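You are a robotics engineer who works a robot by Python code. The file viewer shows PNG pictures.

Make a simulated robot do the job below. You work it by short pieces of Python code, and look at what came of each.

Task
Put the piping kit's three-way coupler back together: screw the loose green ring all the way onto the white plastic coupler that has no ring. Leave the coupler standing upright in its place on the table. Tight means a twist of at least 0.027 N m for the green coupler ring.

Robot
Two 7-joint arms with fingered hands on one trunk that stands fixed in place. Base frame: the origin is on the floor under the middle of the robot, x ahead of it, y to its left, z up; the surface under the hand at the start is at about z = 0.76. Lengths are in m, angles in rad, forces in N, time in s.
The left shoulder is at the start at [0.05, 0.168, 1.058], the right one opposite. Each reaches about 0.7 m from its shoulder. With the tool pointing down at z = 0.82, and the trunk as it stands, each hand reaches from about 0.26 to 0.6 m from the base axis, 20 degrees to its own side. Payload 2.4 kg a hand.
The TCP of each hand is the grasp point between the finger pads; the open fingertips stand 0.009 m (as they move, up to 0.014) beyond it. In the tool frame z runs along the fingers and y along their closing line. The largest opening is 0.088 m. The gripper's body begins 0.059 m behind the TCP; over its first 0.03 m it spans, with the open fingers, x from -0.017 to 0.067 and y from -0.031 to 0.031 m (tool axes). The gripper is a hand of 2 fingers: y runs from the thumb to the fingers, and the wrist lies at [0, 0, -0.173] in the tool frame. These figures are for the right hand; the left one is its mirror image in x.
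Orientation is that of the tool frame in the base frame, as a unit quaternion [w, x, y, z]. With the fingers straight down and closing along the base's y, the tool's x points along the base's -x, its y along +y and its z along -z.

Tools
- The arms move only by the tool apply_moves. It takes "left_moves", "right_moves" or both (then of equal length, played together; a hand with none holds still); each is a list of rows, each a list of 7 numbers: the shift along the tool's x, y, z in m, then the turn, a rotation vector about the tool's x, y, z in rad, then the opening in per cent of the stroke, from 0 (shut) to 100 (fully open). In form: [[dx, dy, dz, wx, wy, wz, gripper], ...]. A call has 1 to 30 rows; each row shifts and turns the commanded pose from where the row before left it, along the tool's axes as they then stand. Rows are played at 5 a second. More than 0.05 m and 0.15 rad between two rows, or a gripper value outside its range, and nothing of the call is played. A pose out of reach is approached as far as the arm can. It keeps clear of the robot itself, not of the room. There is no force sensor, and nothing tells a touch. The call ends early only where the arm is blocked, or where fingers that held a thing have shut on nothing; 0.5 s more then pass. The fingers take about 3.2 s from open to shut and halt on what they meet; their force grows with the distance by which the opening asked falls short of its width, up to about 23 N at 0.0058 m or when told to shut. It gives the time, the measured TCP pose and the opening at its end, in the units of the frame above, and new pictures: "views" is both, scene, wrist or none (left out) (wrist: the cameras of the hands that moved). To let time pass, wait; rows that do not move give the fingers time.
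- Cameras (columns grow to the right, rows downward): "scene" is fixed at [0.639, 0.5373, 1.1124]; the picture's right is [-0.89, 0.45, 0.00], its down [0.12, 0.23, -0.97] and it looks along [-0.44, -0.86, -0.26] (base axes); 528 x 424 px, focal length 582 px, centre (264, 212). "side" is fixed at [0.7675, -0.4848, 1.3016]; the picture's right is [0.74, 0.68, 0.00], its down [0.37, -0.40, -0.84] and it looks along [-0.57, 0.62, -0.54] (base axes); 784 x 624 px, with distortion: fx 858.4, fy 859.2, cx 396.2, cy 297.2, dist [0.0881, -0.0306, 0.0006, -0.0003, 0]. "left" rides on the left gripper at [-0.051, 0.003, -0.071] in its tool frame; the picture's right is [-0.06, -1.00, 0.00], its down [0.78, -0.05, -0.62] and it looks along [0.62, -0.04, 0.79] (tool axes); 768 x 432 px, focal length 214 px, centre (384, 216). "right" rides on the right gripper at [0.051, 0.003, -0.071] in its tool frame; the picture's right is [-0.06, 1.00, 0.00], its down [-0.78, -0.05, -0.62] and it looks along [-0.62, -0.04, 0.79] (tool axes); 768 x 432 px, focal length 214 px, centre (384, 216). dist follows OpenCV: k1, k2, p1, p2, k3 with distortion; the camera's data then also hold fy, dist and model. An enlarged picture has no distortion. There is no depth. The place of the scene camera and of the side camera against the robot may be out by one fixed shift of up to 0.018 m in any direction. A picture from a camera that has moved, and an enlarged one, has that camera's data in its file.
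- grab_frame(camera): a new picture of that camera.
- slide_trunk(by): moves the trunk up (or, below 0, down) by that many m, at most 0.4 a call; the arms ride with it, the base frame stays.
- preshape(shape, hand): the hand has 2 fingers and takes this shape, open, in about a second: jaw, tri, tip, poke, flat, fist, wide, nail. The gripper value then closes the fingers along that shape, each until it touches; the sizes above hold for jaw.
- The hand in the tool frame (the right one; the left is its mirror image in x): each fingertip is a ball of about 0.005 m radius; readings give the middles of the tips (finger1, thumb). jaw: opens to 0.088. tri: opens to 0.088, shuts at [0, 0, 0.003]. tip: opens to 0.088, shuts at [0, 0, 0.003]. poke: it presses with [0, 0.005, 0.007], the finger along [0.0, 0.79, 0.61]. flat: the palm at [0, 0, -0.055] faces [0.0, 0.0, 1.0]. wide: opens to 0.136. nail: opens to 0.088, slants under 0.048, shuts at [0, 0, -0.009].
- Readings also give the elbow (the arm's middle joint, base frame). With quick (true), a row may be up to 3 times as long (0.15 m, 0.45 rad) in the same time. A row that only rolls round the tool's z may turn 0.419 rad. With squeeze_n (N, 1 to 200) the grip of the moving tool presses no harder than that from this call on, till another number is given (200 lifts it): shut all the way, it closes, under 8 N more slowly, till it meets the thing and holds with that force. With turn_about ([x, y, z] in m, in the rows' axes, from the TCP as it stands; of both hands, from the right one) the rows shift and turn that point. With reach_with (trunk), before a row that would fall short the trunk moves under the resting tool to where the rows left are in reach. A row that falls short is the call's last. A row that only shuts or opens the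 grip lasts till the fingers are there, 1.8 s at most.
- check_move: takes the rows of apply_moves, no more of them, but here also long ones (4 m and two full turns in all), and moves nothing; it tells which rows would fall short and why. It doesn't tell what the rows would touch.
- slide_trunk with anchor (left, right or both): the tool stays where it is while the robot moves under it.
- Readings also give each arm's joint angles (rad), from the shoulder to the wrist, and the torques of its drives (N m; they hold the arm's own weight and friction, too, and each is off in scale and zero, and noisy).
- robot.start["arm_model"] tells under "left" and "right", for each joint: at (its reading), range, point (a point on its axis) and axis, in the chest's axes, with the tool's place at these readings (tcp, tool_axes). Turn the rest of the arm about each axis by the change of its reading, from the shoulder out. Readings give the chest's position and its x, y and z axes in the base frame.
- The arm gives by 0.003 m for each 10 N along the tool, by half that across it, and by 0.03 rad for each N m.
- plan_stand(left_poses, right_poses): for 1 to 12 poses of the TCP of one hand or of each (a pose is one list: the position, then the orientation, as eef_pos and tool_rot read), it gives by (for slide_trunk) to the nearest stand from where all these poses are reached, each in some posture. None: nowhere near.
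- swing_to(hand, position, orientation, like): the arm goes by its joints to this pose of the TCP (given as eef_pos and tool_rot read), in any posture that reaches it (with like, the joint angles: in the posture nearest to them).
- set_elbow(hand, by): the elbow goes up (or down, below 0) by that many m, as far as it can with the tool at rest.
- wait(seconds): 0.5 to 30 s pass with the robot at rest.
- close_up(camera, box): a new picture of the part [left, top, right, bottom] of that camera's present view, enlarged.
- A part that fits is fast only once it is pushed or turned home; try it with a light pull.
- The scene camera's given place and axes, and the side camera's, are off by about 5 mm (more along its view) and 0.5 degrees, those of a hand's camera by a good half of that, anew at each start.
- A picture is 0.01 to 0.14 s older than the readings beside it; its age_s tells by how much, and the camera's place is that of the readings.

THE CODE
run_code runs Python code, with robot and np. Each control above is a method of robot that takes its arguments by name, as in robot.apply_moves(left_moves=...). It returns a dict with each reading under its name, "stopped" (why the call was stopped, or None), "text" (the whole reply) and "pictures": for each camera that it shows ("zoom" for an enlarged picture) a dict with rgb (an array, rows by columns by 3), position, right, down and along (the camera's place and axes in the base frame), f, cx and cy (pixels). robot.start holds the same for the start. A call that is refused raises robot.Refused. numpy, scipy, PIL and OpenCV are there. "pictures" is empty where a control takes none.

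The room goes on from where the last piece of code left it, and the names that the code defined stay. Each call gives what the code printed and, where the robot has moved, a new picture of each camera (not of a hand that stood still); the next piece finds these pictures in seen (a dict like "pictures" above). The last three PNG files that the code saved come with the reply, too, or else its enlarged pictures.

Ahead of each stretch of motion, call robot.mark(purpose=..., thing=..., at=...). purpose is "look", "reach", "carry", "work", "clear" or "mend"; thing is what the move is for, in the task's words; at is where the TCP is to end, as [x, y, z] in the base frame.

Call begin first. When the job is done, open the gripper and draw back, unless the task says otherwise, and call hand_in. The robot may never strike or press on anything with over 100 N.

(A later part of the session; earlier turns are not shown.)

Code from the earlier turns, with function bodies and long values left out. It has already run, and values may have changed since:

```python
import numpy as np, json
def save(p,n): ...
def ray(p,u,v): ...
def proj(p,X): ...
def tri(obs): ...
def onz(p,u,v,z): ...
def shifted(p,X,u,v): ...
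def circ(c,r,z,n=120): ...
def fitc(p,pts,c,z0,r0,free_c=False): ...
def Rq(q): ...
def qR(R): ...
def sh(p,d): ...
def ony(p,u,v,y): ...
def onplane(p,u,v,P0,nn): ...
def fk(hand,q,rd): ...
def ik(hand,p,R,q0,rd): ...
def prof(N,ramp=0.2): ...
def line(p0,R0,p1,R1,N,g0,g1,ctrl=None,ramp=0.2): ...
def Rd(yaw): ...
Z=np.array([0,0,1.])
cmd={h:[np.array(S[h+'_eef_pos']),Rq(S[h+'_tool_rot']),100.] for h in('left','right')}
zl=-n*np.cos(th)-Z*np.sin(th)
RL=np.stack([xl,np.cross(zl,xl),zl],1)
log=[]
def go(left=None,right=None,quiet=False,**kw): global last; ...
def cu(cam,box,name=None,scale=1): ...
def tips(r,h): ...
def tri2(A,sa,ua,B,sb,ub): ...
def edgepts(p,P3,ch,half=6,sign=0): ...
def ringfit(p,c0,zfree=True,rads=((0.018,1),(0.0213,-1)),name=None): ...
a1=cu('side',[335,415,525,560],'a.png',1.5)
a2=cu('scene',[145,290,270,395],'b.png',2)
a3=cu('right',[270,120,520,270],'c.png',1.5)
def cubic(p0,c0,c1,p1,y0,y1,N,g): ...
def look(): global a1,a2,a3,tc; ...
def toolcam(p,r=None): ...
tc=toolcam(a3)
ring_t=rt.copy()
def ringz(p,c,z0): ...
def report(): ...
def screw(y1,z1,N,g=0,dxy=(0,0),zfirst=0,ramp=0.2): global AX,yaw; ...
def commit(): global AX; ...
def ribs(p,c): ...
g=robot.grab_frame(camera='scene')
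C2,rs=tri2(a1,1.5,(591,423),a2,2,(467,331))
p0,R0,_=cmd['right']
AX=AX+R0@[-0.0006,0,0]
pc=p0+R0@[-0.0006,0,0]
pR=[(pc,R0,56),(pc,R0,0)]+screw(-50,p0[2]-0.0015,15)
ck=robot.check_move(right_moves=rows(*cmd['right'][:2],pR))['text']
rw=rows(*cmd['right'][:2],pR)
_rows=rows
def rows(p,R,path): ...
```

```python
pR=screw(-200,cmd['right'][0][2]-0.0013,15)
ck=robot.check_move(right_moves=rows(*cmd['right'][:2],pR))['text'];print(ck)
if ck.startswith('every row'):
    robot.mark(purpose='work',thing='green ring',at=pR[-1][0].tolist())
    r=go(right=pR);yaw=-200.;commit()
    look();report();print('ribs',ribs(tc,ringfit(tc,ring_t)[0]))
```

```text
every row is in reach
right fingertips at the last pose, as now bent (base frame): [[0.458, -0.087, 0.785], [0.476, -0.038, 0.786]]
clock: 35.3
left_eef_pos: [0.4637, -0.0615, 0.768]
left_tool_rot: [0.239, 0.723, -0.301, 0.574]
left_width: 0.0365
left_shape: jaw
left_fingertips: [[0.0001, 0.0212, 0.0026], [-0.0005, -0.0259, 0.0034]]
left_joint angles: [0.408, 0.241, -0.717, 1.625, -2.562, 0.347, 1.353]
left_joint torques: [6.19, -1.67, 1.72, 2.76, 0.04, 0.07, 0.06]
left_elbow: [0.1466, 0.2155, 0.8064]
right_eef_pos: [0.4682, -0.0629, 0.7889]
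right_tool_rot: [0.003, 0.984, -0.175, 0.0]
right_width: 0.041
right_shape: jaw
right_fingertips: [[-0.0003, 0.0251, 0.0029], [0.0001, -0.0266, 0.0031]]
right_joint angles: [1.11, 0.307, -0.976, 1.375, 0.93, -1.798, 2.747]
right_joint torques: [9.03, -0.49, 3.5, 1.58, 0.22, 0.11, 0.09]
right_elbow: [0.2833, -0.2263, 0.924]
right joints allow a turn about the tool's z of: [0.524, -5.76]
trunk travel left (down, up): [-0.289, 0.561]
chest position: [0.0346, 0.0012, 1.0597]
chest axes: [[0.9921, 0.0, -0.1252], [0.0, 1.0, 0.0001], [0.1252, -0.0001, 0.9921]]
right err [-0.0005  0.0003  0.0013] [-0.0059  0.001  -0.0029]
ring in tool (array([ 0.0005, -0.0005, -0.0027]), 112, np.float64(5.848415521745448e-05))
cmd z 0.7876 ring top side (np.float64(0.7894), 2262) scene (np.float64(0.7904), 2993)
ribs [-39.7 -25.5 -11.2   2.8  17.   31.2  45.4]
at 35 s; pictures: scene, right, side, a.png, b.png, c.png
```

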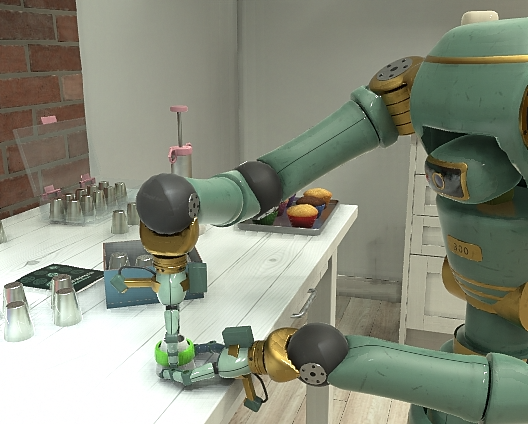

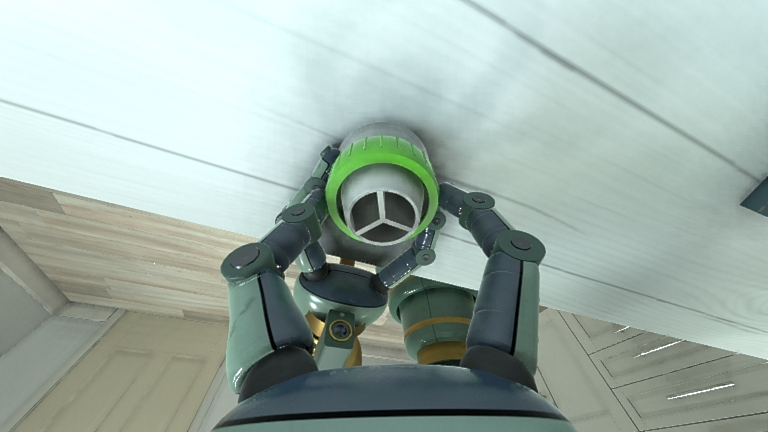

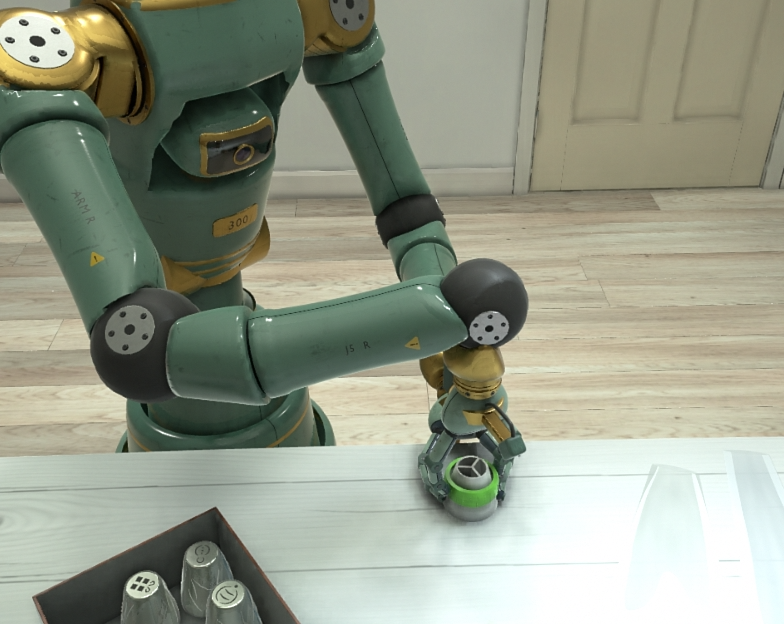

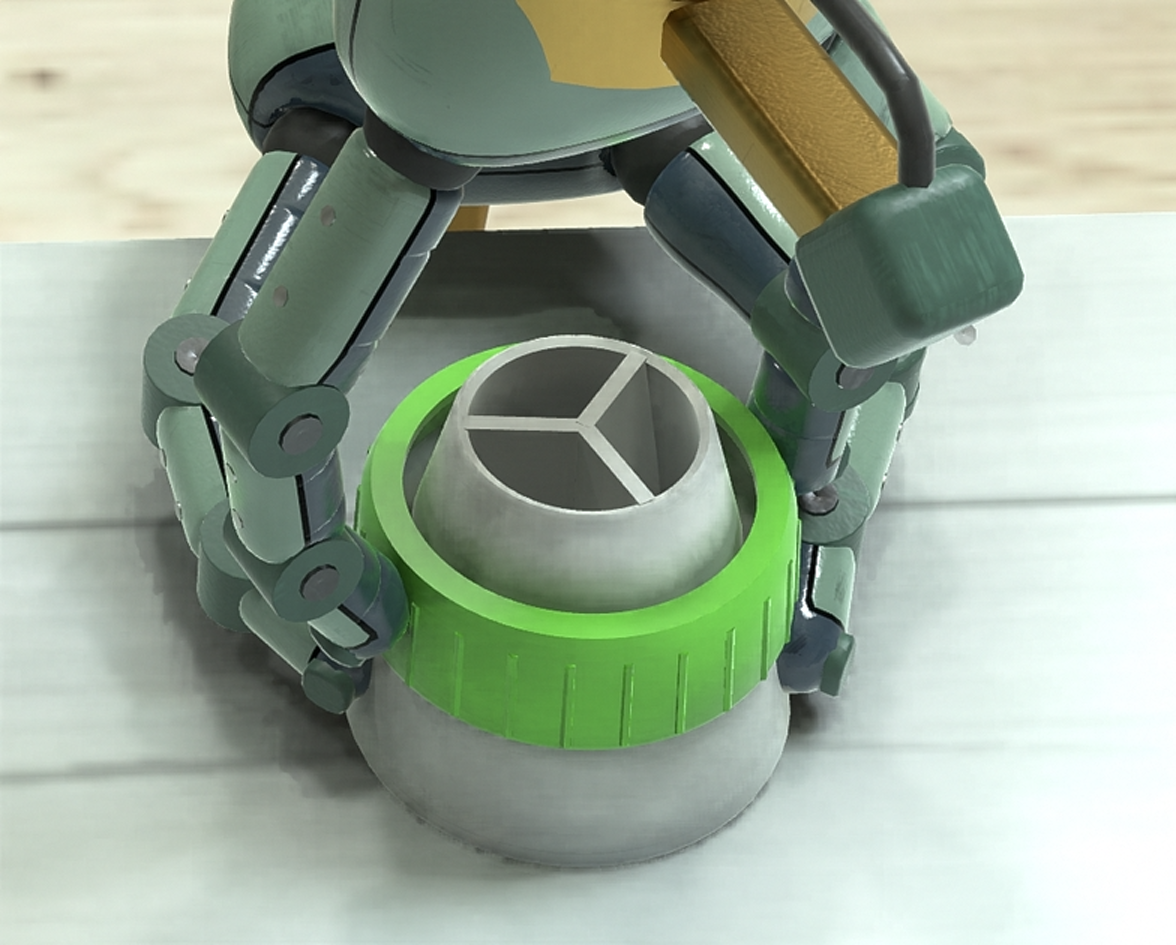

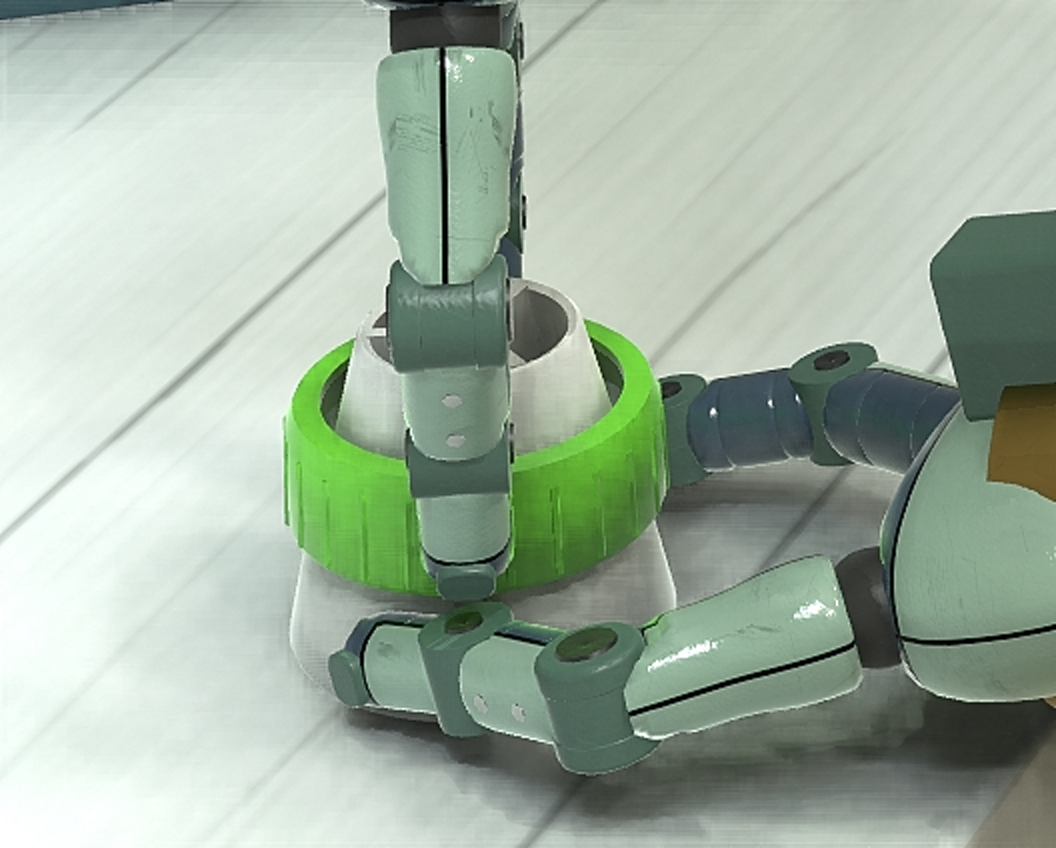

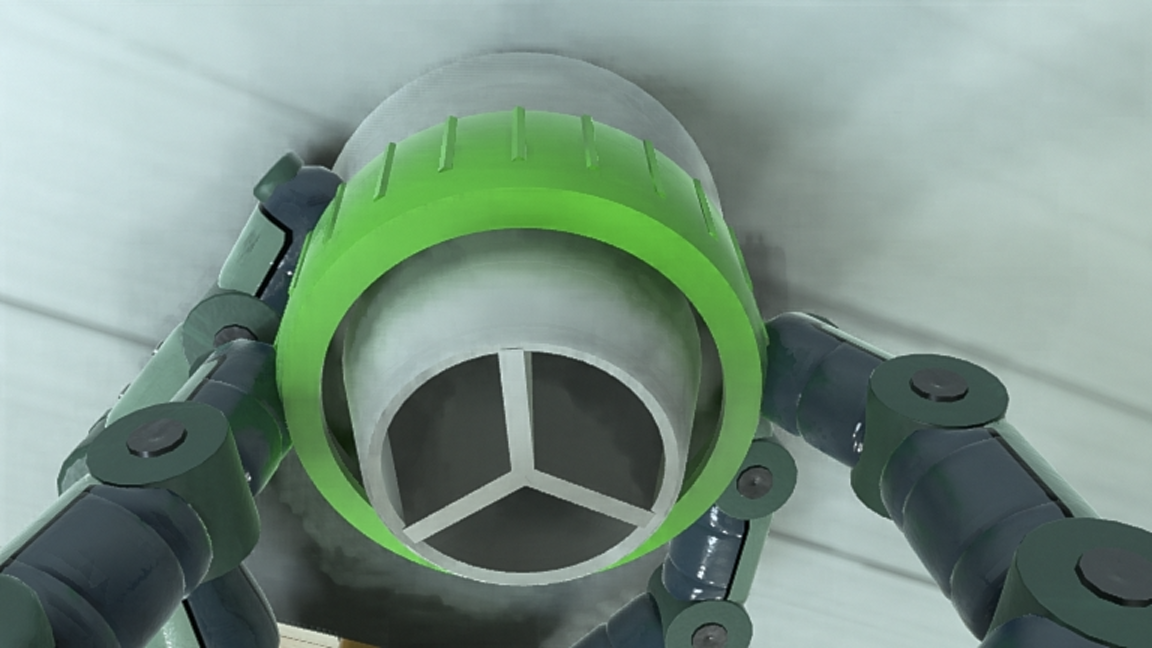

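```python
prev=(a1,a2,a3)
p0,R0,_=cmd['right']
pR=[(p0,R0,0)]*2+screw(-210,p0[2],4,ramp=0.1)
ck=robot.check_move(right_moves=rows(*cmd['right'][:2],pR))['text'];print(ck)
if ck.startswith('every row'):
    robot.mark(purpose='work',thing='green ring',at=pR[-1][0].tolist())
    r=go(right=pR,squeeze_n=6);yaw=-210.;commit()
    look();report();print('ribs',ribs(tc,ringfit(tc,ring_t)[0]))
```

```text
every row is in reach
right fingertips at the last pose, as now bent (base frame): [[0.454, -0.085, 0.786], [0.481, -0.04, 0.786]]
clock: 36.7
left_eef_pos: [0.4636, -0.0615, 0.768]
left_tool_rot: [0.241, 0.722, -0.302, 0.574]
left_width: 0.0369
left_shape: jaw
left_fingertips: [[0.0001, 0.0212, 0.0026], [-0.0005, -0.0259, 0.0034]]
left_joint angles: [0.412, 0.244, -0.721, 1.623, -2.555, 0.346, 1.351]
left_joint torques: [6.85, -1.11, 1.59, 2.52, 0.13, 0.02, 0.05]
left_elbow: [0.1452, 0.2173, 0.8082]
right_eef_pos: [0.4683, -0.0629, 0.7889]
right_tool_rot: [0.004, 0.966, -0.259, -0.003]
right_width: 0.0391
right_shape: jaw
right_fingertips: [[-0.0005, 0.024, 0.0038], [0.0, -0.0262, 0.0027]]
right_joint angles: [1.094, 0.293, -0.942, 1.37, 0.904, -1.819, 2.901]
right_joint torques: [8.55, -0.5, 3.38, 1.41, 0.04, 0.12, 0.31]
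right_elbow: [0.2806, -0.2248, 0.9205]
right joints allow a turn about the tool's z of: [0.349, -5.934]
trunk travel left (down, up): [-0.289, 0.561]
chest position: [0.0346, 0.0012, 1.0597]
chest axes: [[0.9921, 0.0, -0.1252], [0.0, 1.0, 0.0001], [0.1252, -0.0001, 0.9921]]
right err [-0.0003  0.0002  0.0013] [-0.0062  0.0079 -0.0003]
ring in tool (array([ 0.0003, -0.0005, -0.0027]), 122, np.float64(6.462856848595162e-05))
cmd z 0.7876 ring top side (np.float64(0.7895), 1861) scene (np.float64(0.7904), 2547)
ribs [-46.3 -32.5 -18.1  -4.6  11.5  24.5  39.3]
at 37 s; pictures: scene, right, side, a.png, b.png, c.png
```

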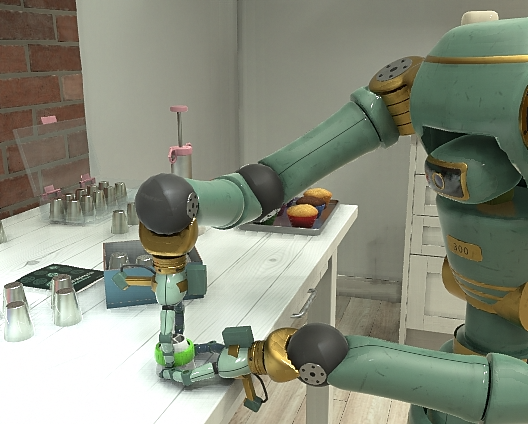

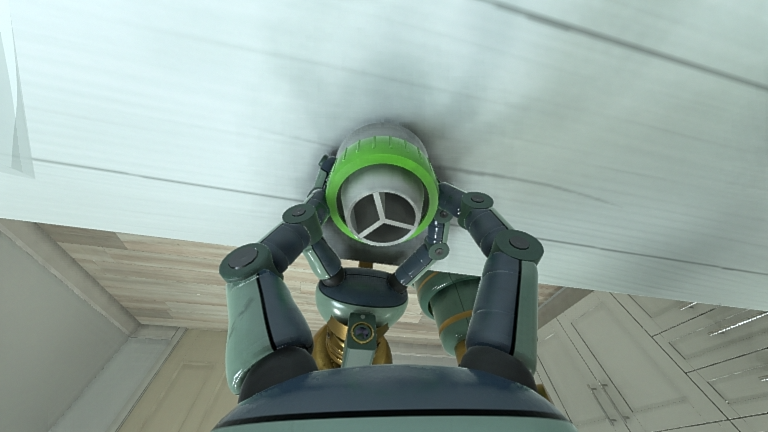

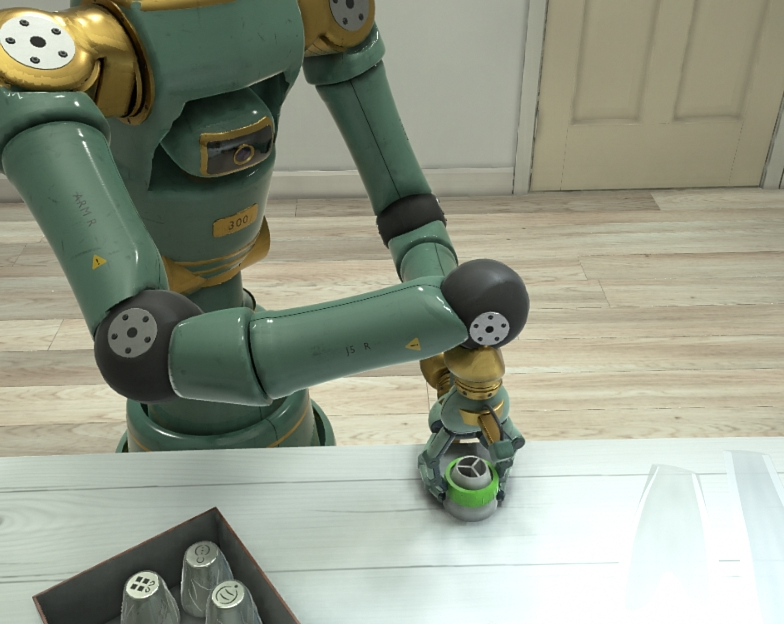

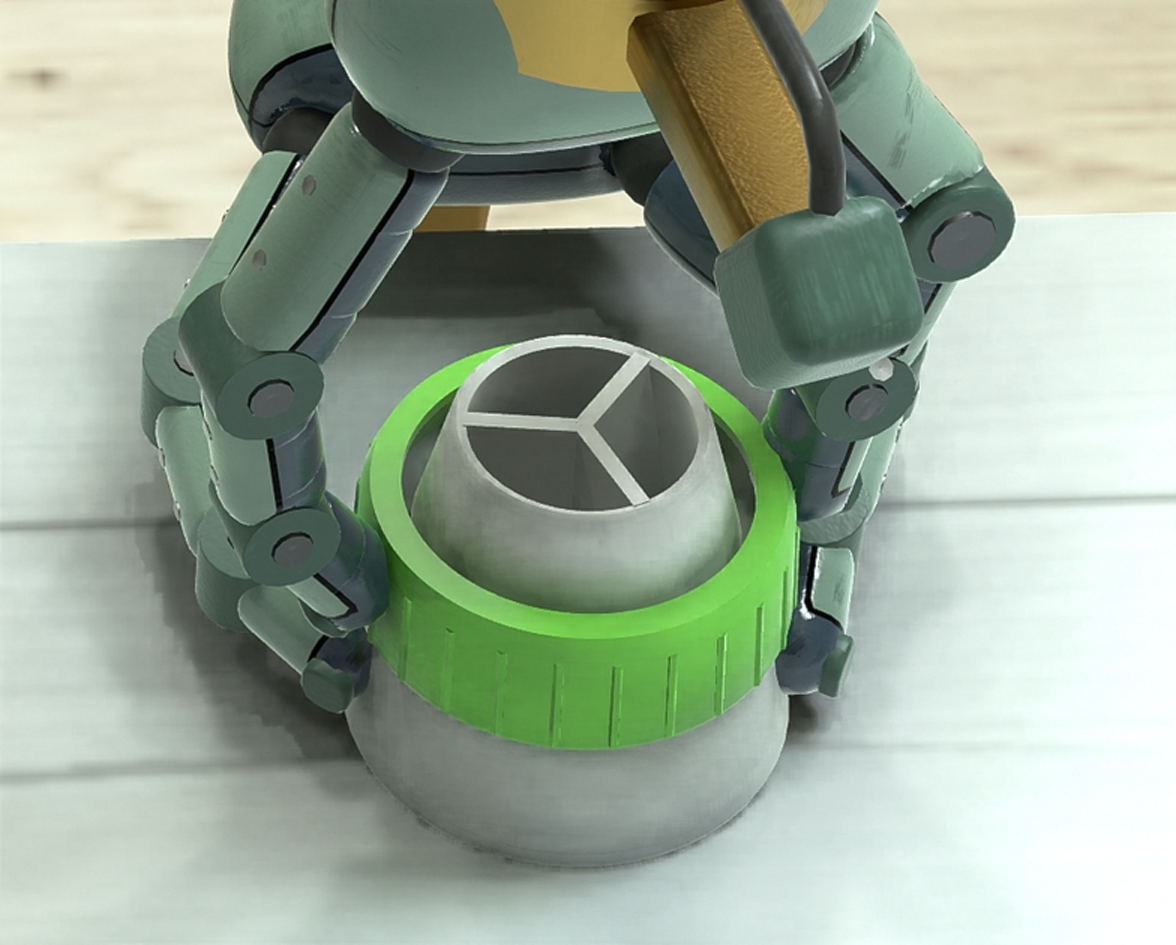

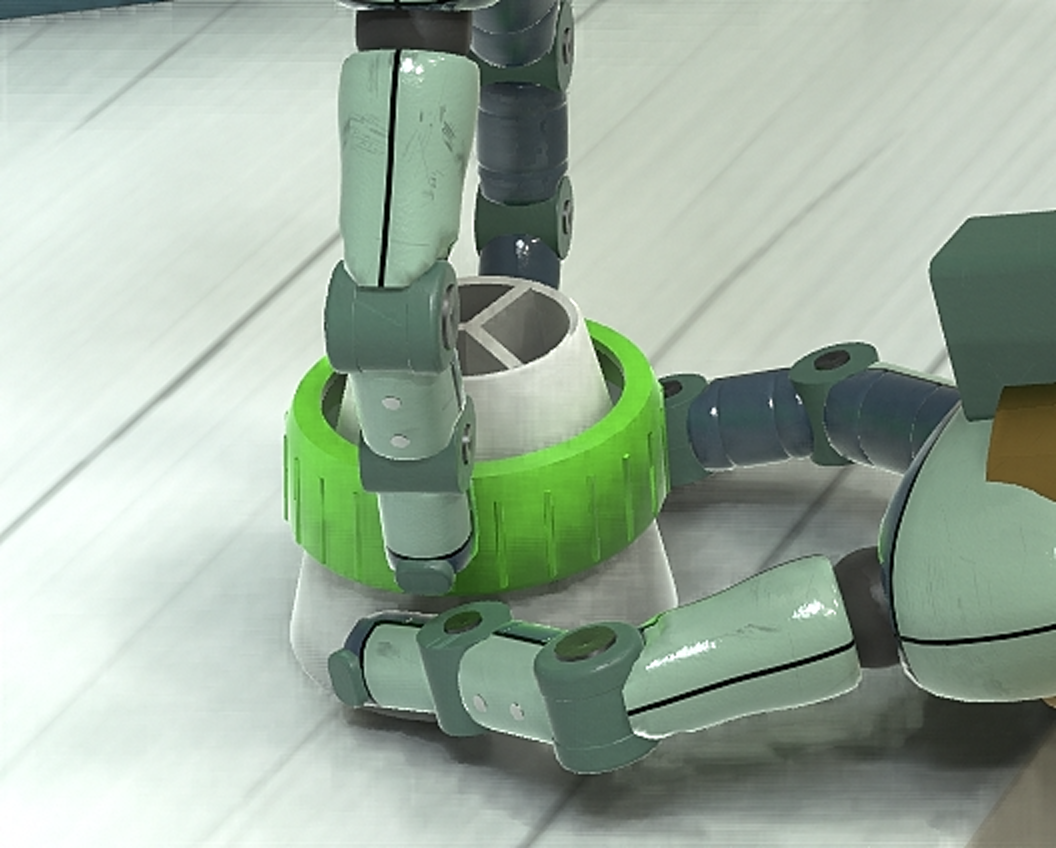

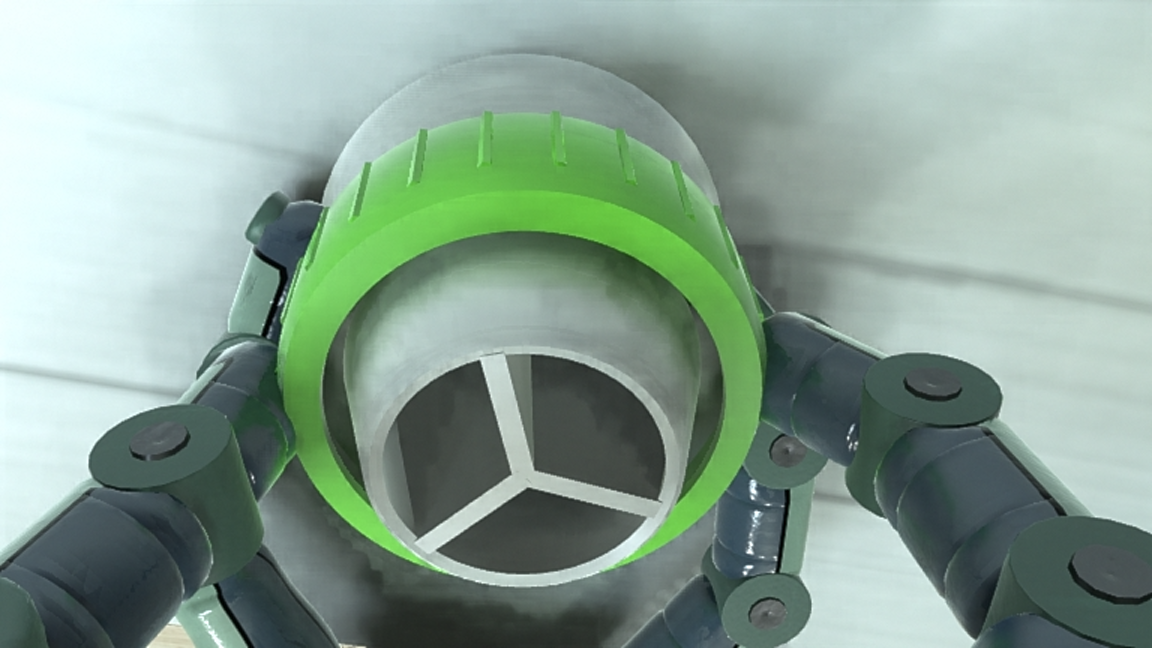

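```python
p0,R0,_=cmd['right']
pe=p0+np.array([-0.025,-0.05,0.11])
pR=[(p0,R0,62)]+line(p0,R0,pe,R0,10,62,85,ctrl=p0+Z*0.08,ramp=0.35)
ck=robot.check_move(right_moves=rows(*cmd['right'][:2],pR))['text'];print(ck)
if ck.startswith('every row'):
    robot.mark(purpose='clear',thing='green ring',at=pe.tolist())
    r=go(right=pR,quiet=True)
    l0=cmd['left'][0];le=l0-0.09*zl+Z*0.025
    pL=[(l0,RL,72)]+line(l0,RL,le,RL,10,72,85,ctrl=l0-0.05*zl,ramp=0.35)
    ck=robot.check_move(left_moves=rows(*cmd['left'][:2],pL))['text'];print(ck)
    if ck.startswith('every row') and not r['stopped']:
        robot.mark(purpose='clear',thing='white coupler',at=le.tolist())
        r=go(left=pL)
a1=cu('side',[400,415,545,531],'a.png',1.5)
a2=cu('scene',[125,305,235,393],'b.png',2)
```

```text
right hand would fall short: row 10 (row 10: joint 6, 7 at its end (1 is at the shoulder); short by 0.009 m and 0.0 rad; another posture of the arm reaches the last pose; with reach_with the robot looks for a place from which the rows are in reach)
right fingertips at the last pose, as now bent (base frame): [[0.429, -0.133, 0.895], [0.455, -0.09, 0.896]]
at 37 s; pictures: scene, side, a.png, b.png
```

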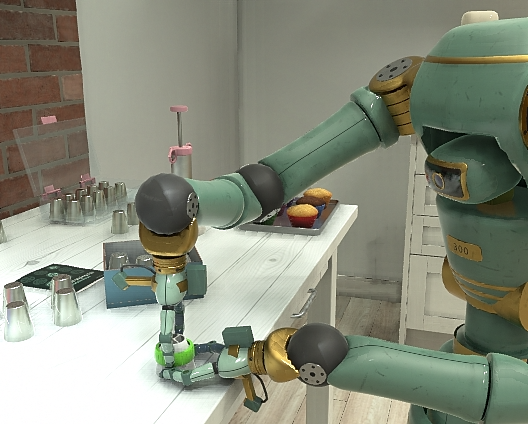

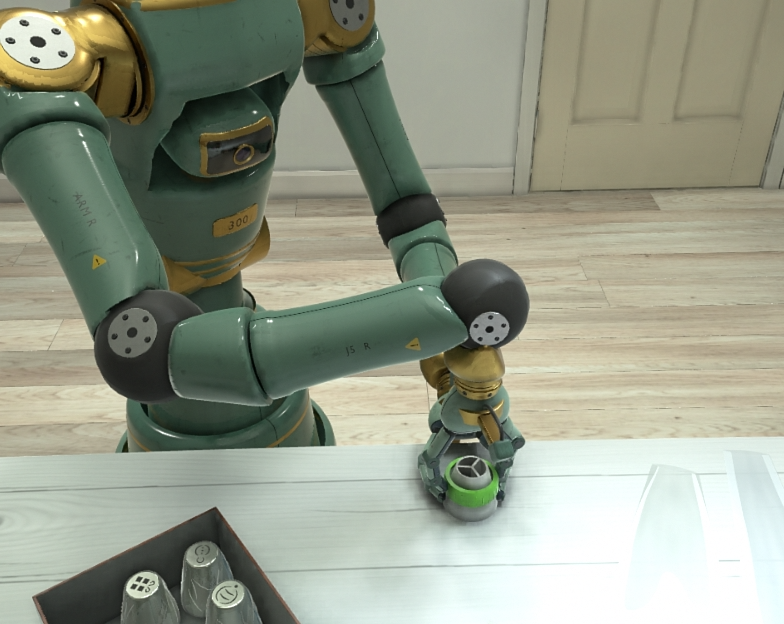

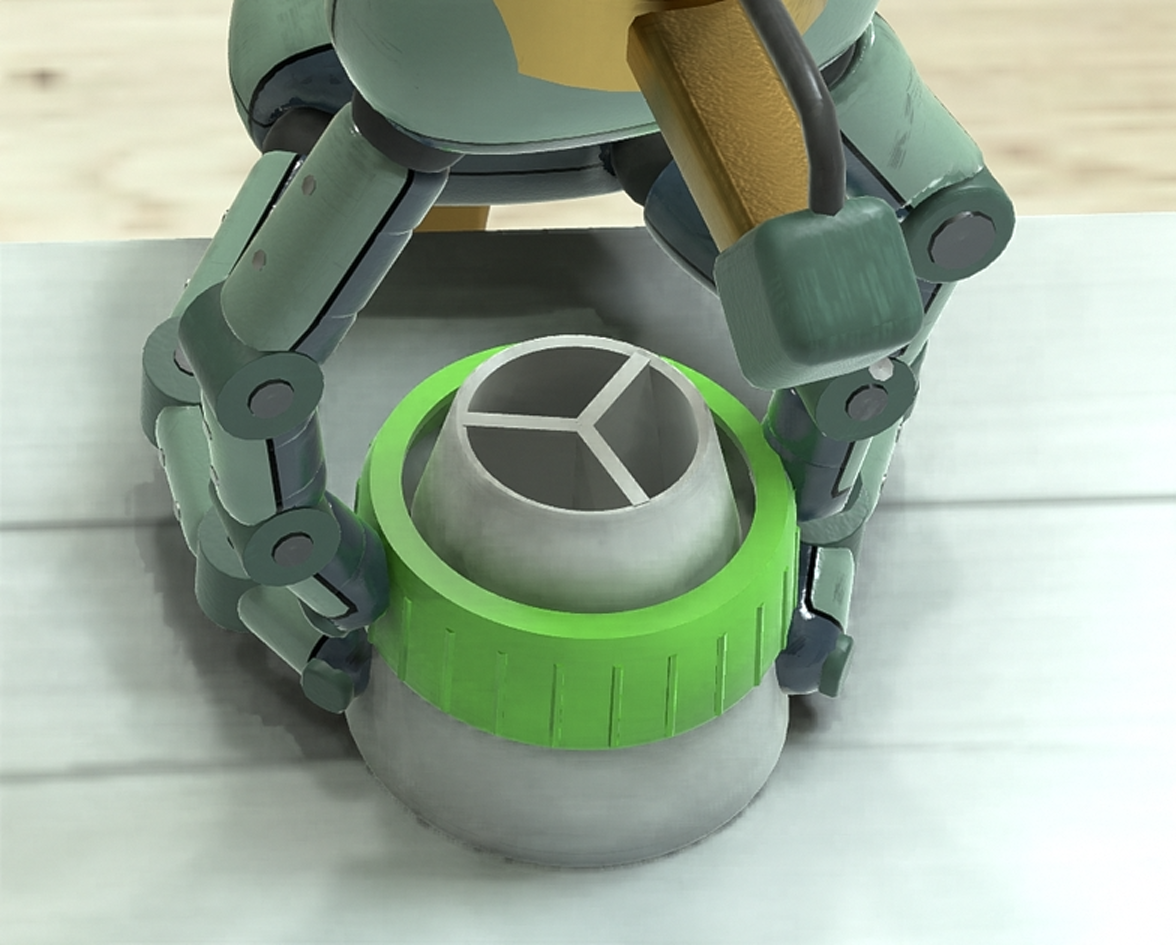

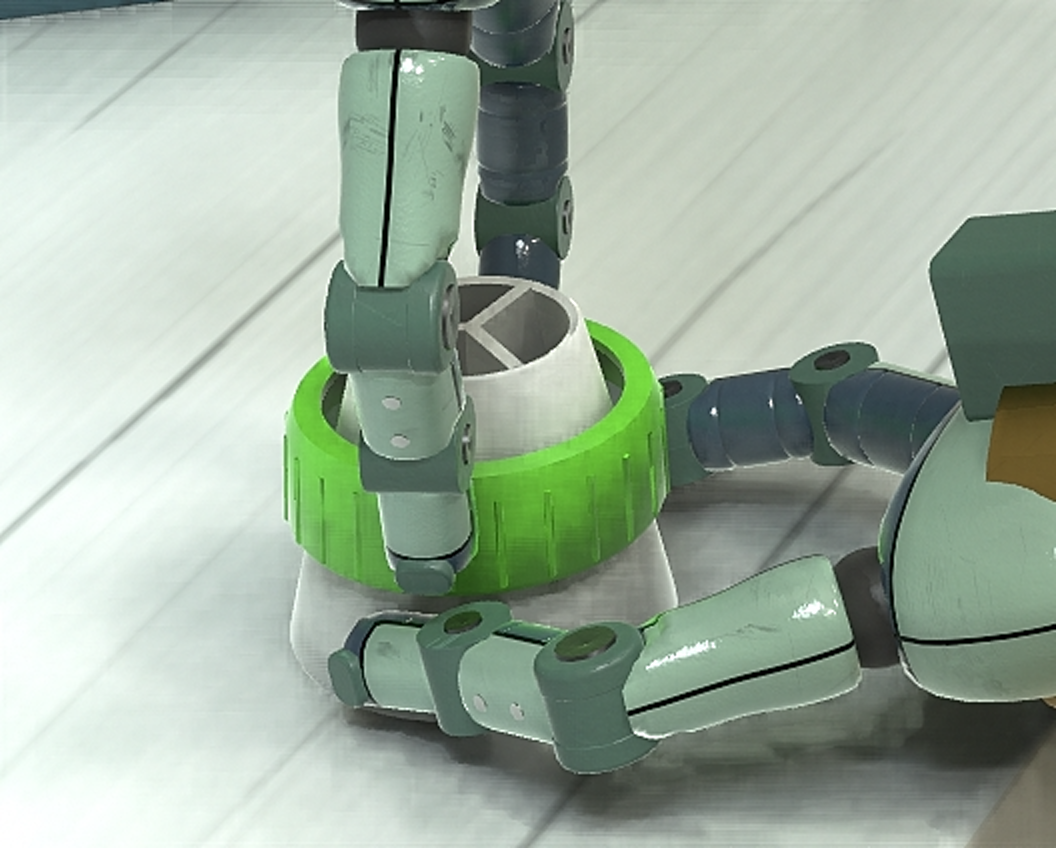

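```python
p0,R0,_=cmd['right']
pe=p0+np.array([-0.01,-0.03,0.09])
pR=[(p0,R0,62)]+line(p0,R0,pe,Rd(-170),10,62,85,ctrl=p0+Z*0.07,ramp=0.35)
ck=robot.check_move(right_moves=rows(*cmd['right'][:2],pR))['text'];print(ck)
if ck.startswith('every row'):
    robot.mark(purpose='clear',thing='green ring',at=pe.tolist())
    r=go(right=pR,quiet=True)
    l0=cmd['left'][0];le=l0-0.09*zl+Z*0.025
    pL=[(l0,RL,72)]+line(l0,RL,le,RL,10,72,85,ctrl=l0-0.05*zl,ramp=0.35)
    ck=robot.check_move(left_moves=rows(*cmd['left'][:2],pL))['text'];print(ck)
    if ck.startswith('every row') and not r['stopped']:
        robot.mark(purpose='clear',thing='white coupler',at=le.tolist())
        r=go(left=pL)
a1=cu('side',[400,415,545,531],'a.png',1.5)
a2=cu('scene',[125,305,235,393],'b.png',2)
```

```text
every row is in reach
right fingertips at the last pose, as now bent (base frame): [[0.461, -0.116, 0.875], [0.452, -0.067, 0.876]]
right err [-0.0032  0.0005  0.0024] [-0.0036 -0.0043 -0.0043]
every row is in reach
left fingertips at the last pose, as now bent (base frame): [[0.389, -0.016, 0.812], [0.422, 0.017, 0.812]]
clock: 43.3
left_eef_pos: [0.4015, 0.0015, 0.813]
left_tool_rot: [0.238, 0.724, -0.299, 0.574]
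left_width: 0.0754
left_shape: jaw
left_fingertips: [[0.0005, 0.0417, 0.0048], [-0.0003, -0.0434, 0.0032]]
left_joint angles: [0.178, 0.468, -0.574, 2.08, -2.588, 0.497, 1.456]
left_joint torques: [5.52, 0.76, 1.91, 2.79, 0.1, -0.06, 0.01]
left_elbow: [0.0867, 0.2764, 0.8113]
right_eef_pos: [0.4553, -0.0927, 0.8792]
right_tool_rot: [0.002, 0.996, 0.085, 0.001]
right_width: 0.073
right_shape: jaw
right_fingertips: [[-0.0005, 0.042, 0.0041], [-0.0001, -0.0429, 0.0029]]
right_joint angles: [1.419, 0.511, -1.183, 1.557, 1.314, -1.812, 2.368]
right_joint torques: [8.54, 0.18, 3.87, 0.89, -0.04, 0.1, 0.05]
right_elbow: [0.2899, -0.2793, 1.0021]
left joints allow a turn about the tool's z of: [4.887, -1.92]
trunk travel left (down, up): [-0.289, 0.561]
chest position: [0.0348, 0.0005, 1.0607]
chest axes: [[0.9922, 0.0, -0.1243], [0.0, 1.0, 0.0], [0.1243, 0.0, 0.9922]]
left err [-0.0016  0.002  -0.0001] [0.0009 0.0028 0.0044]
at 43 s; pictures: scene, right, left, side, a.png, b.png
```

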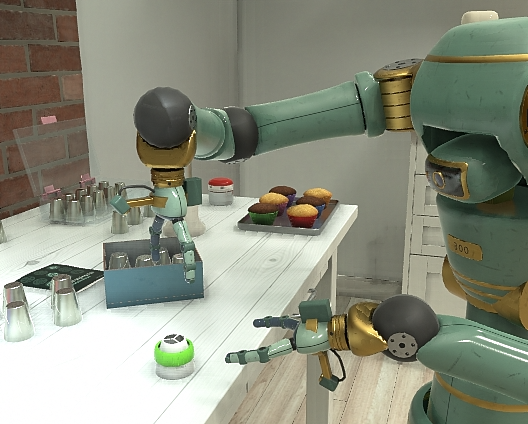

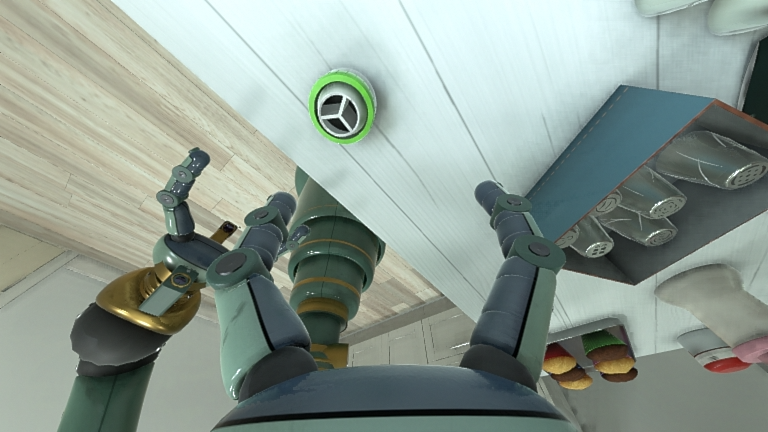

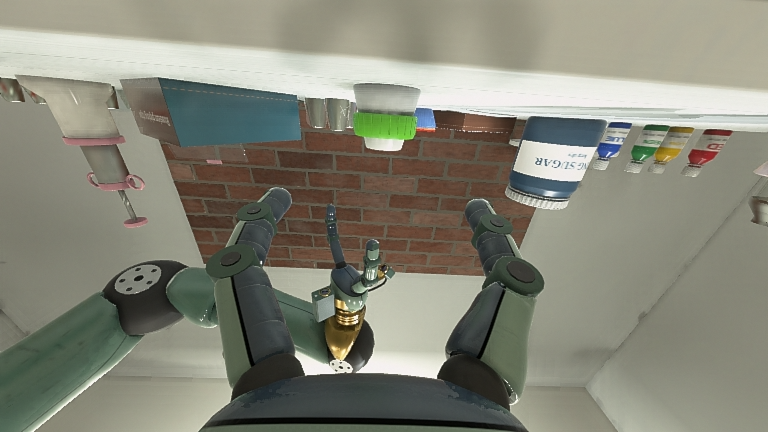

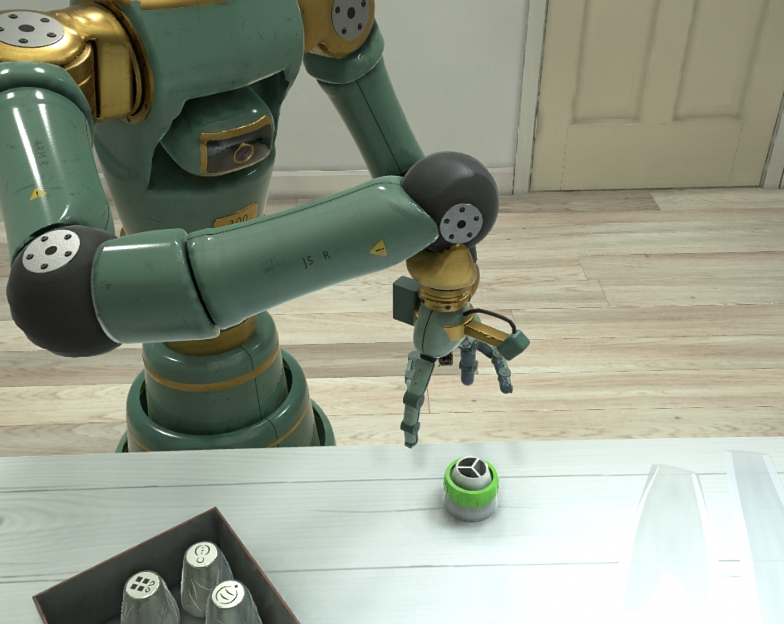

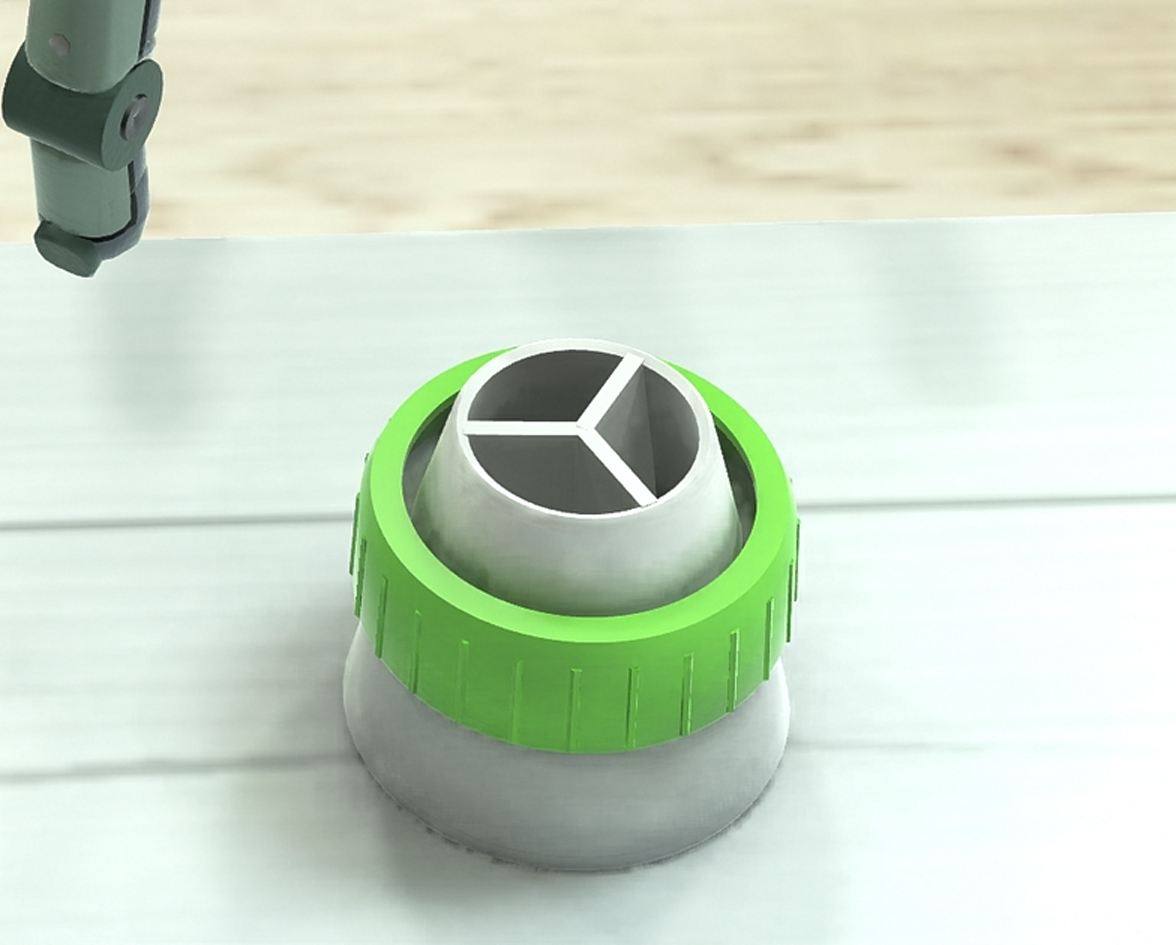

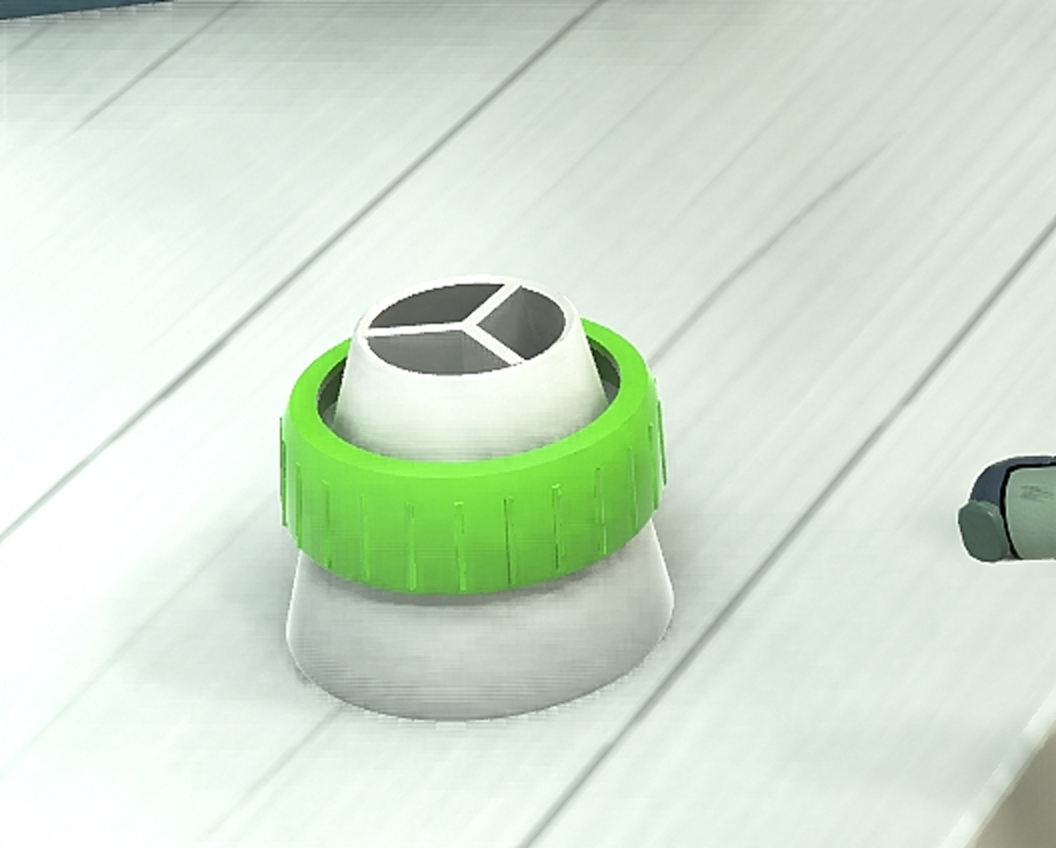

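Request:
hand_in()

```text
Handed in.
```

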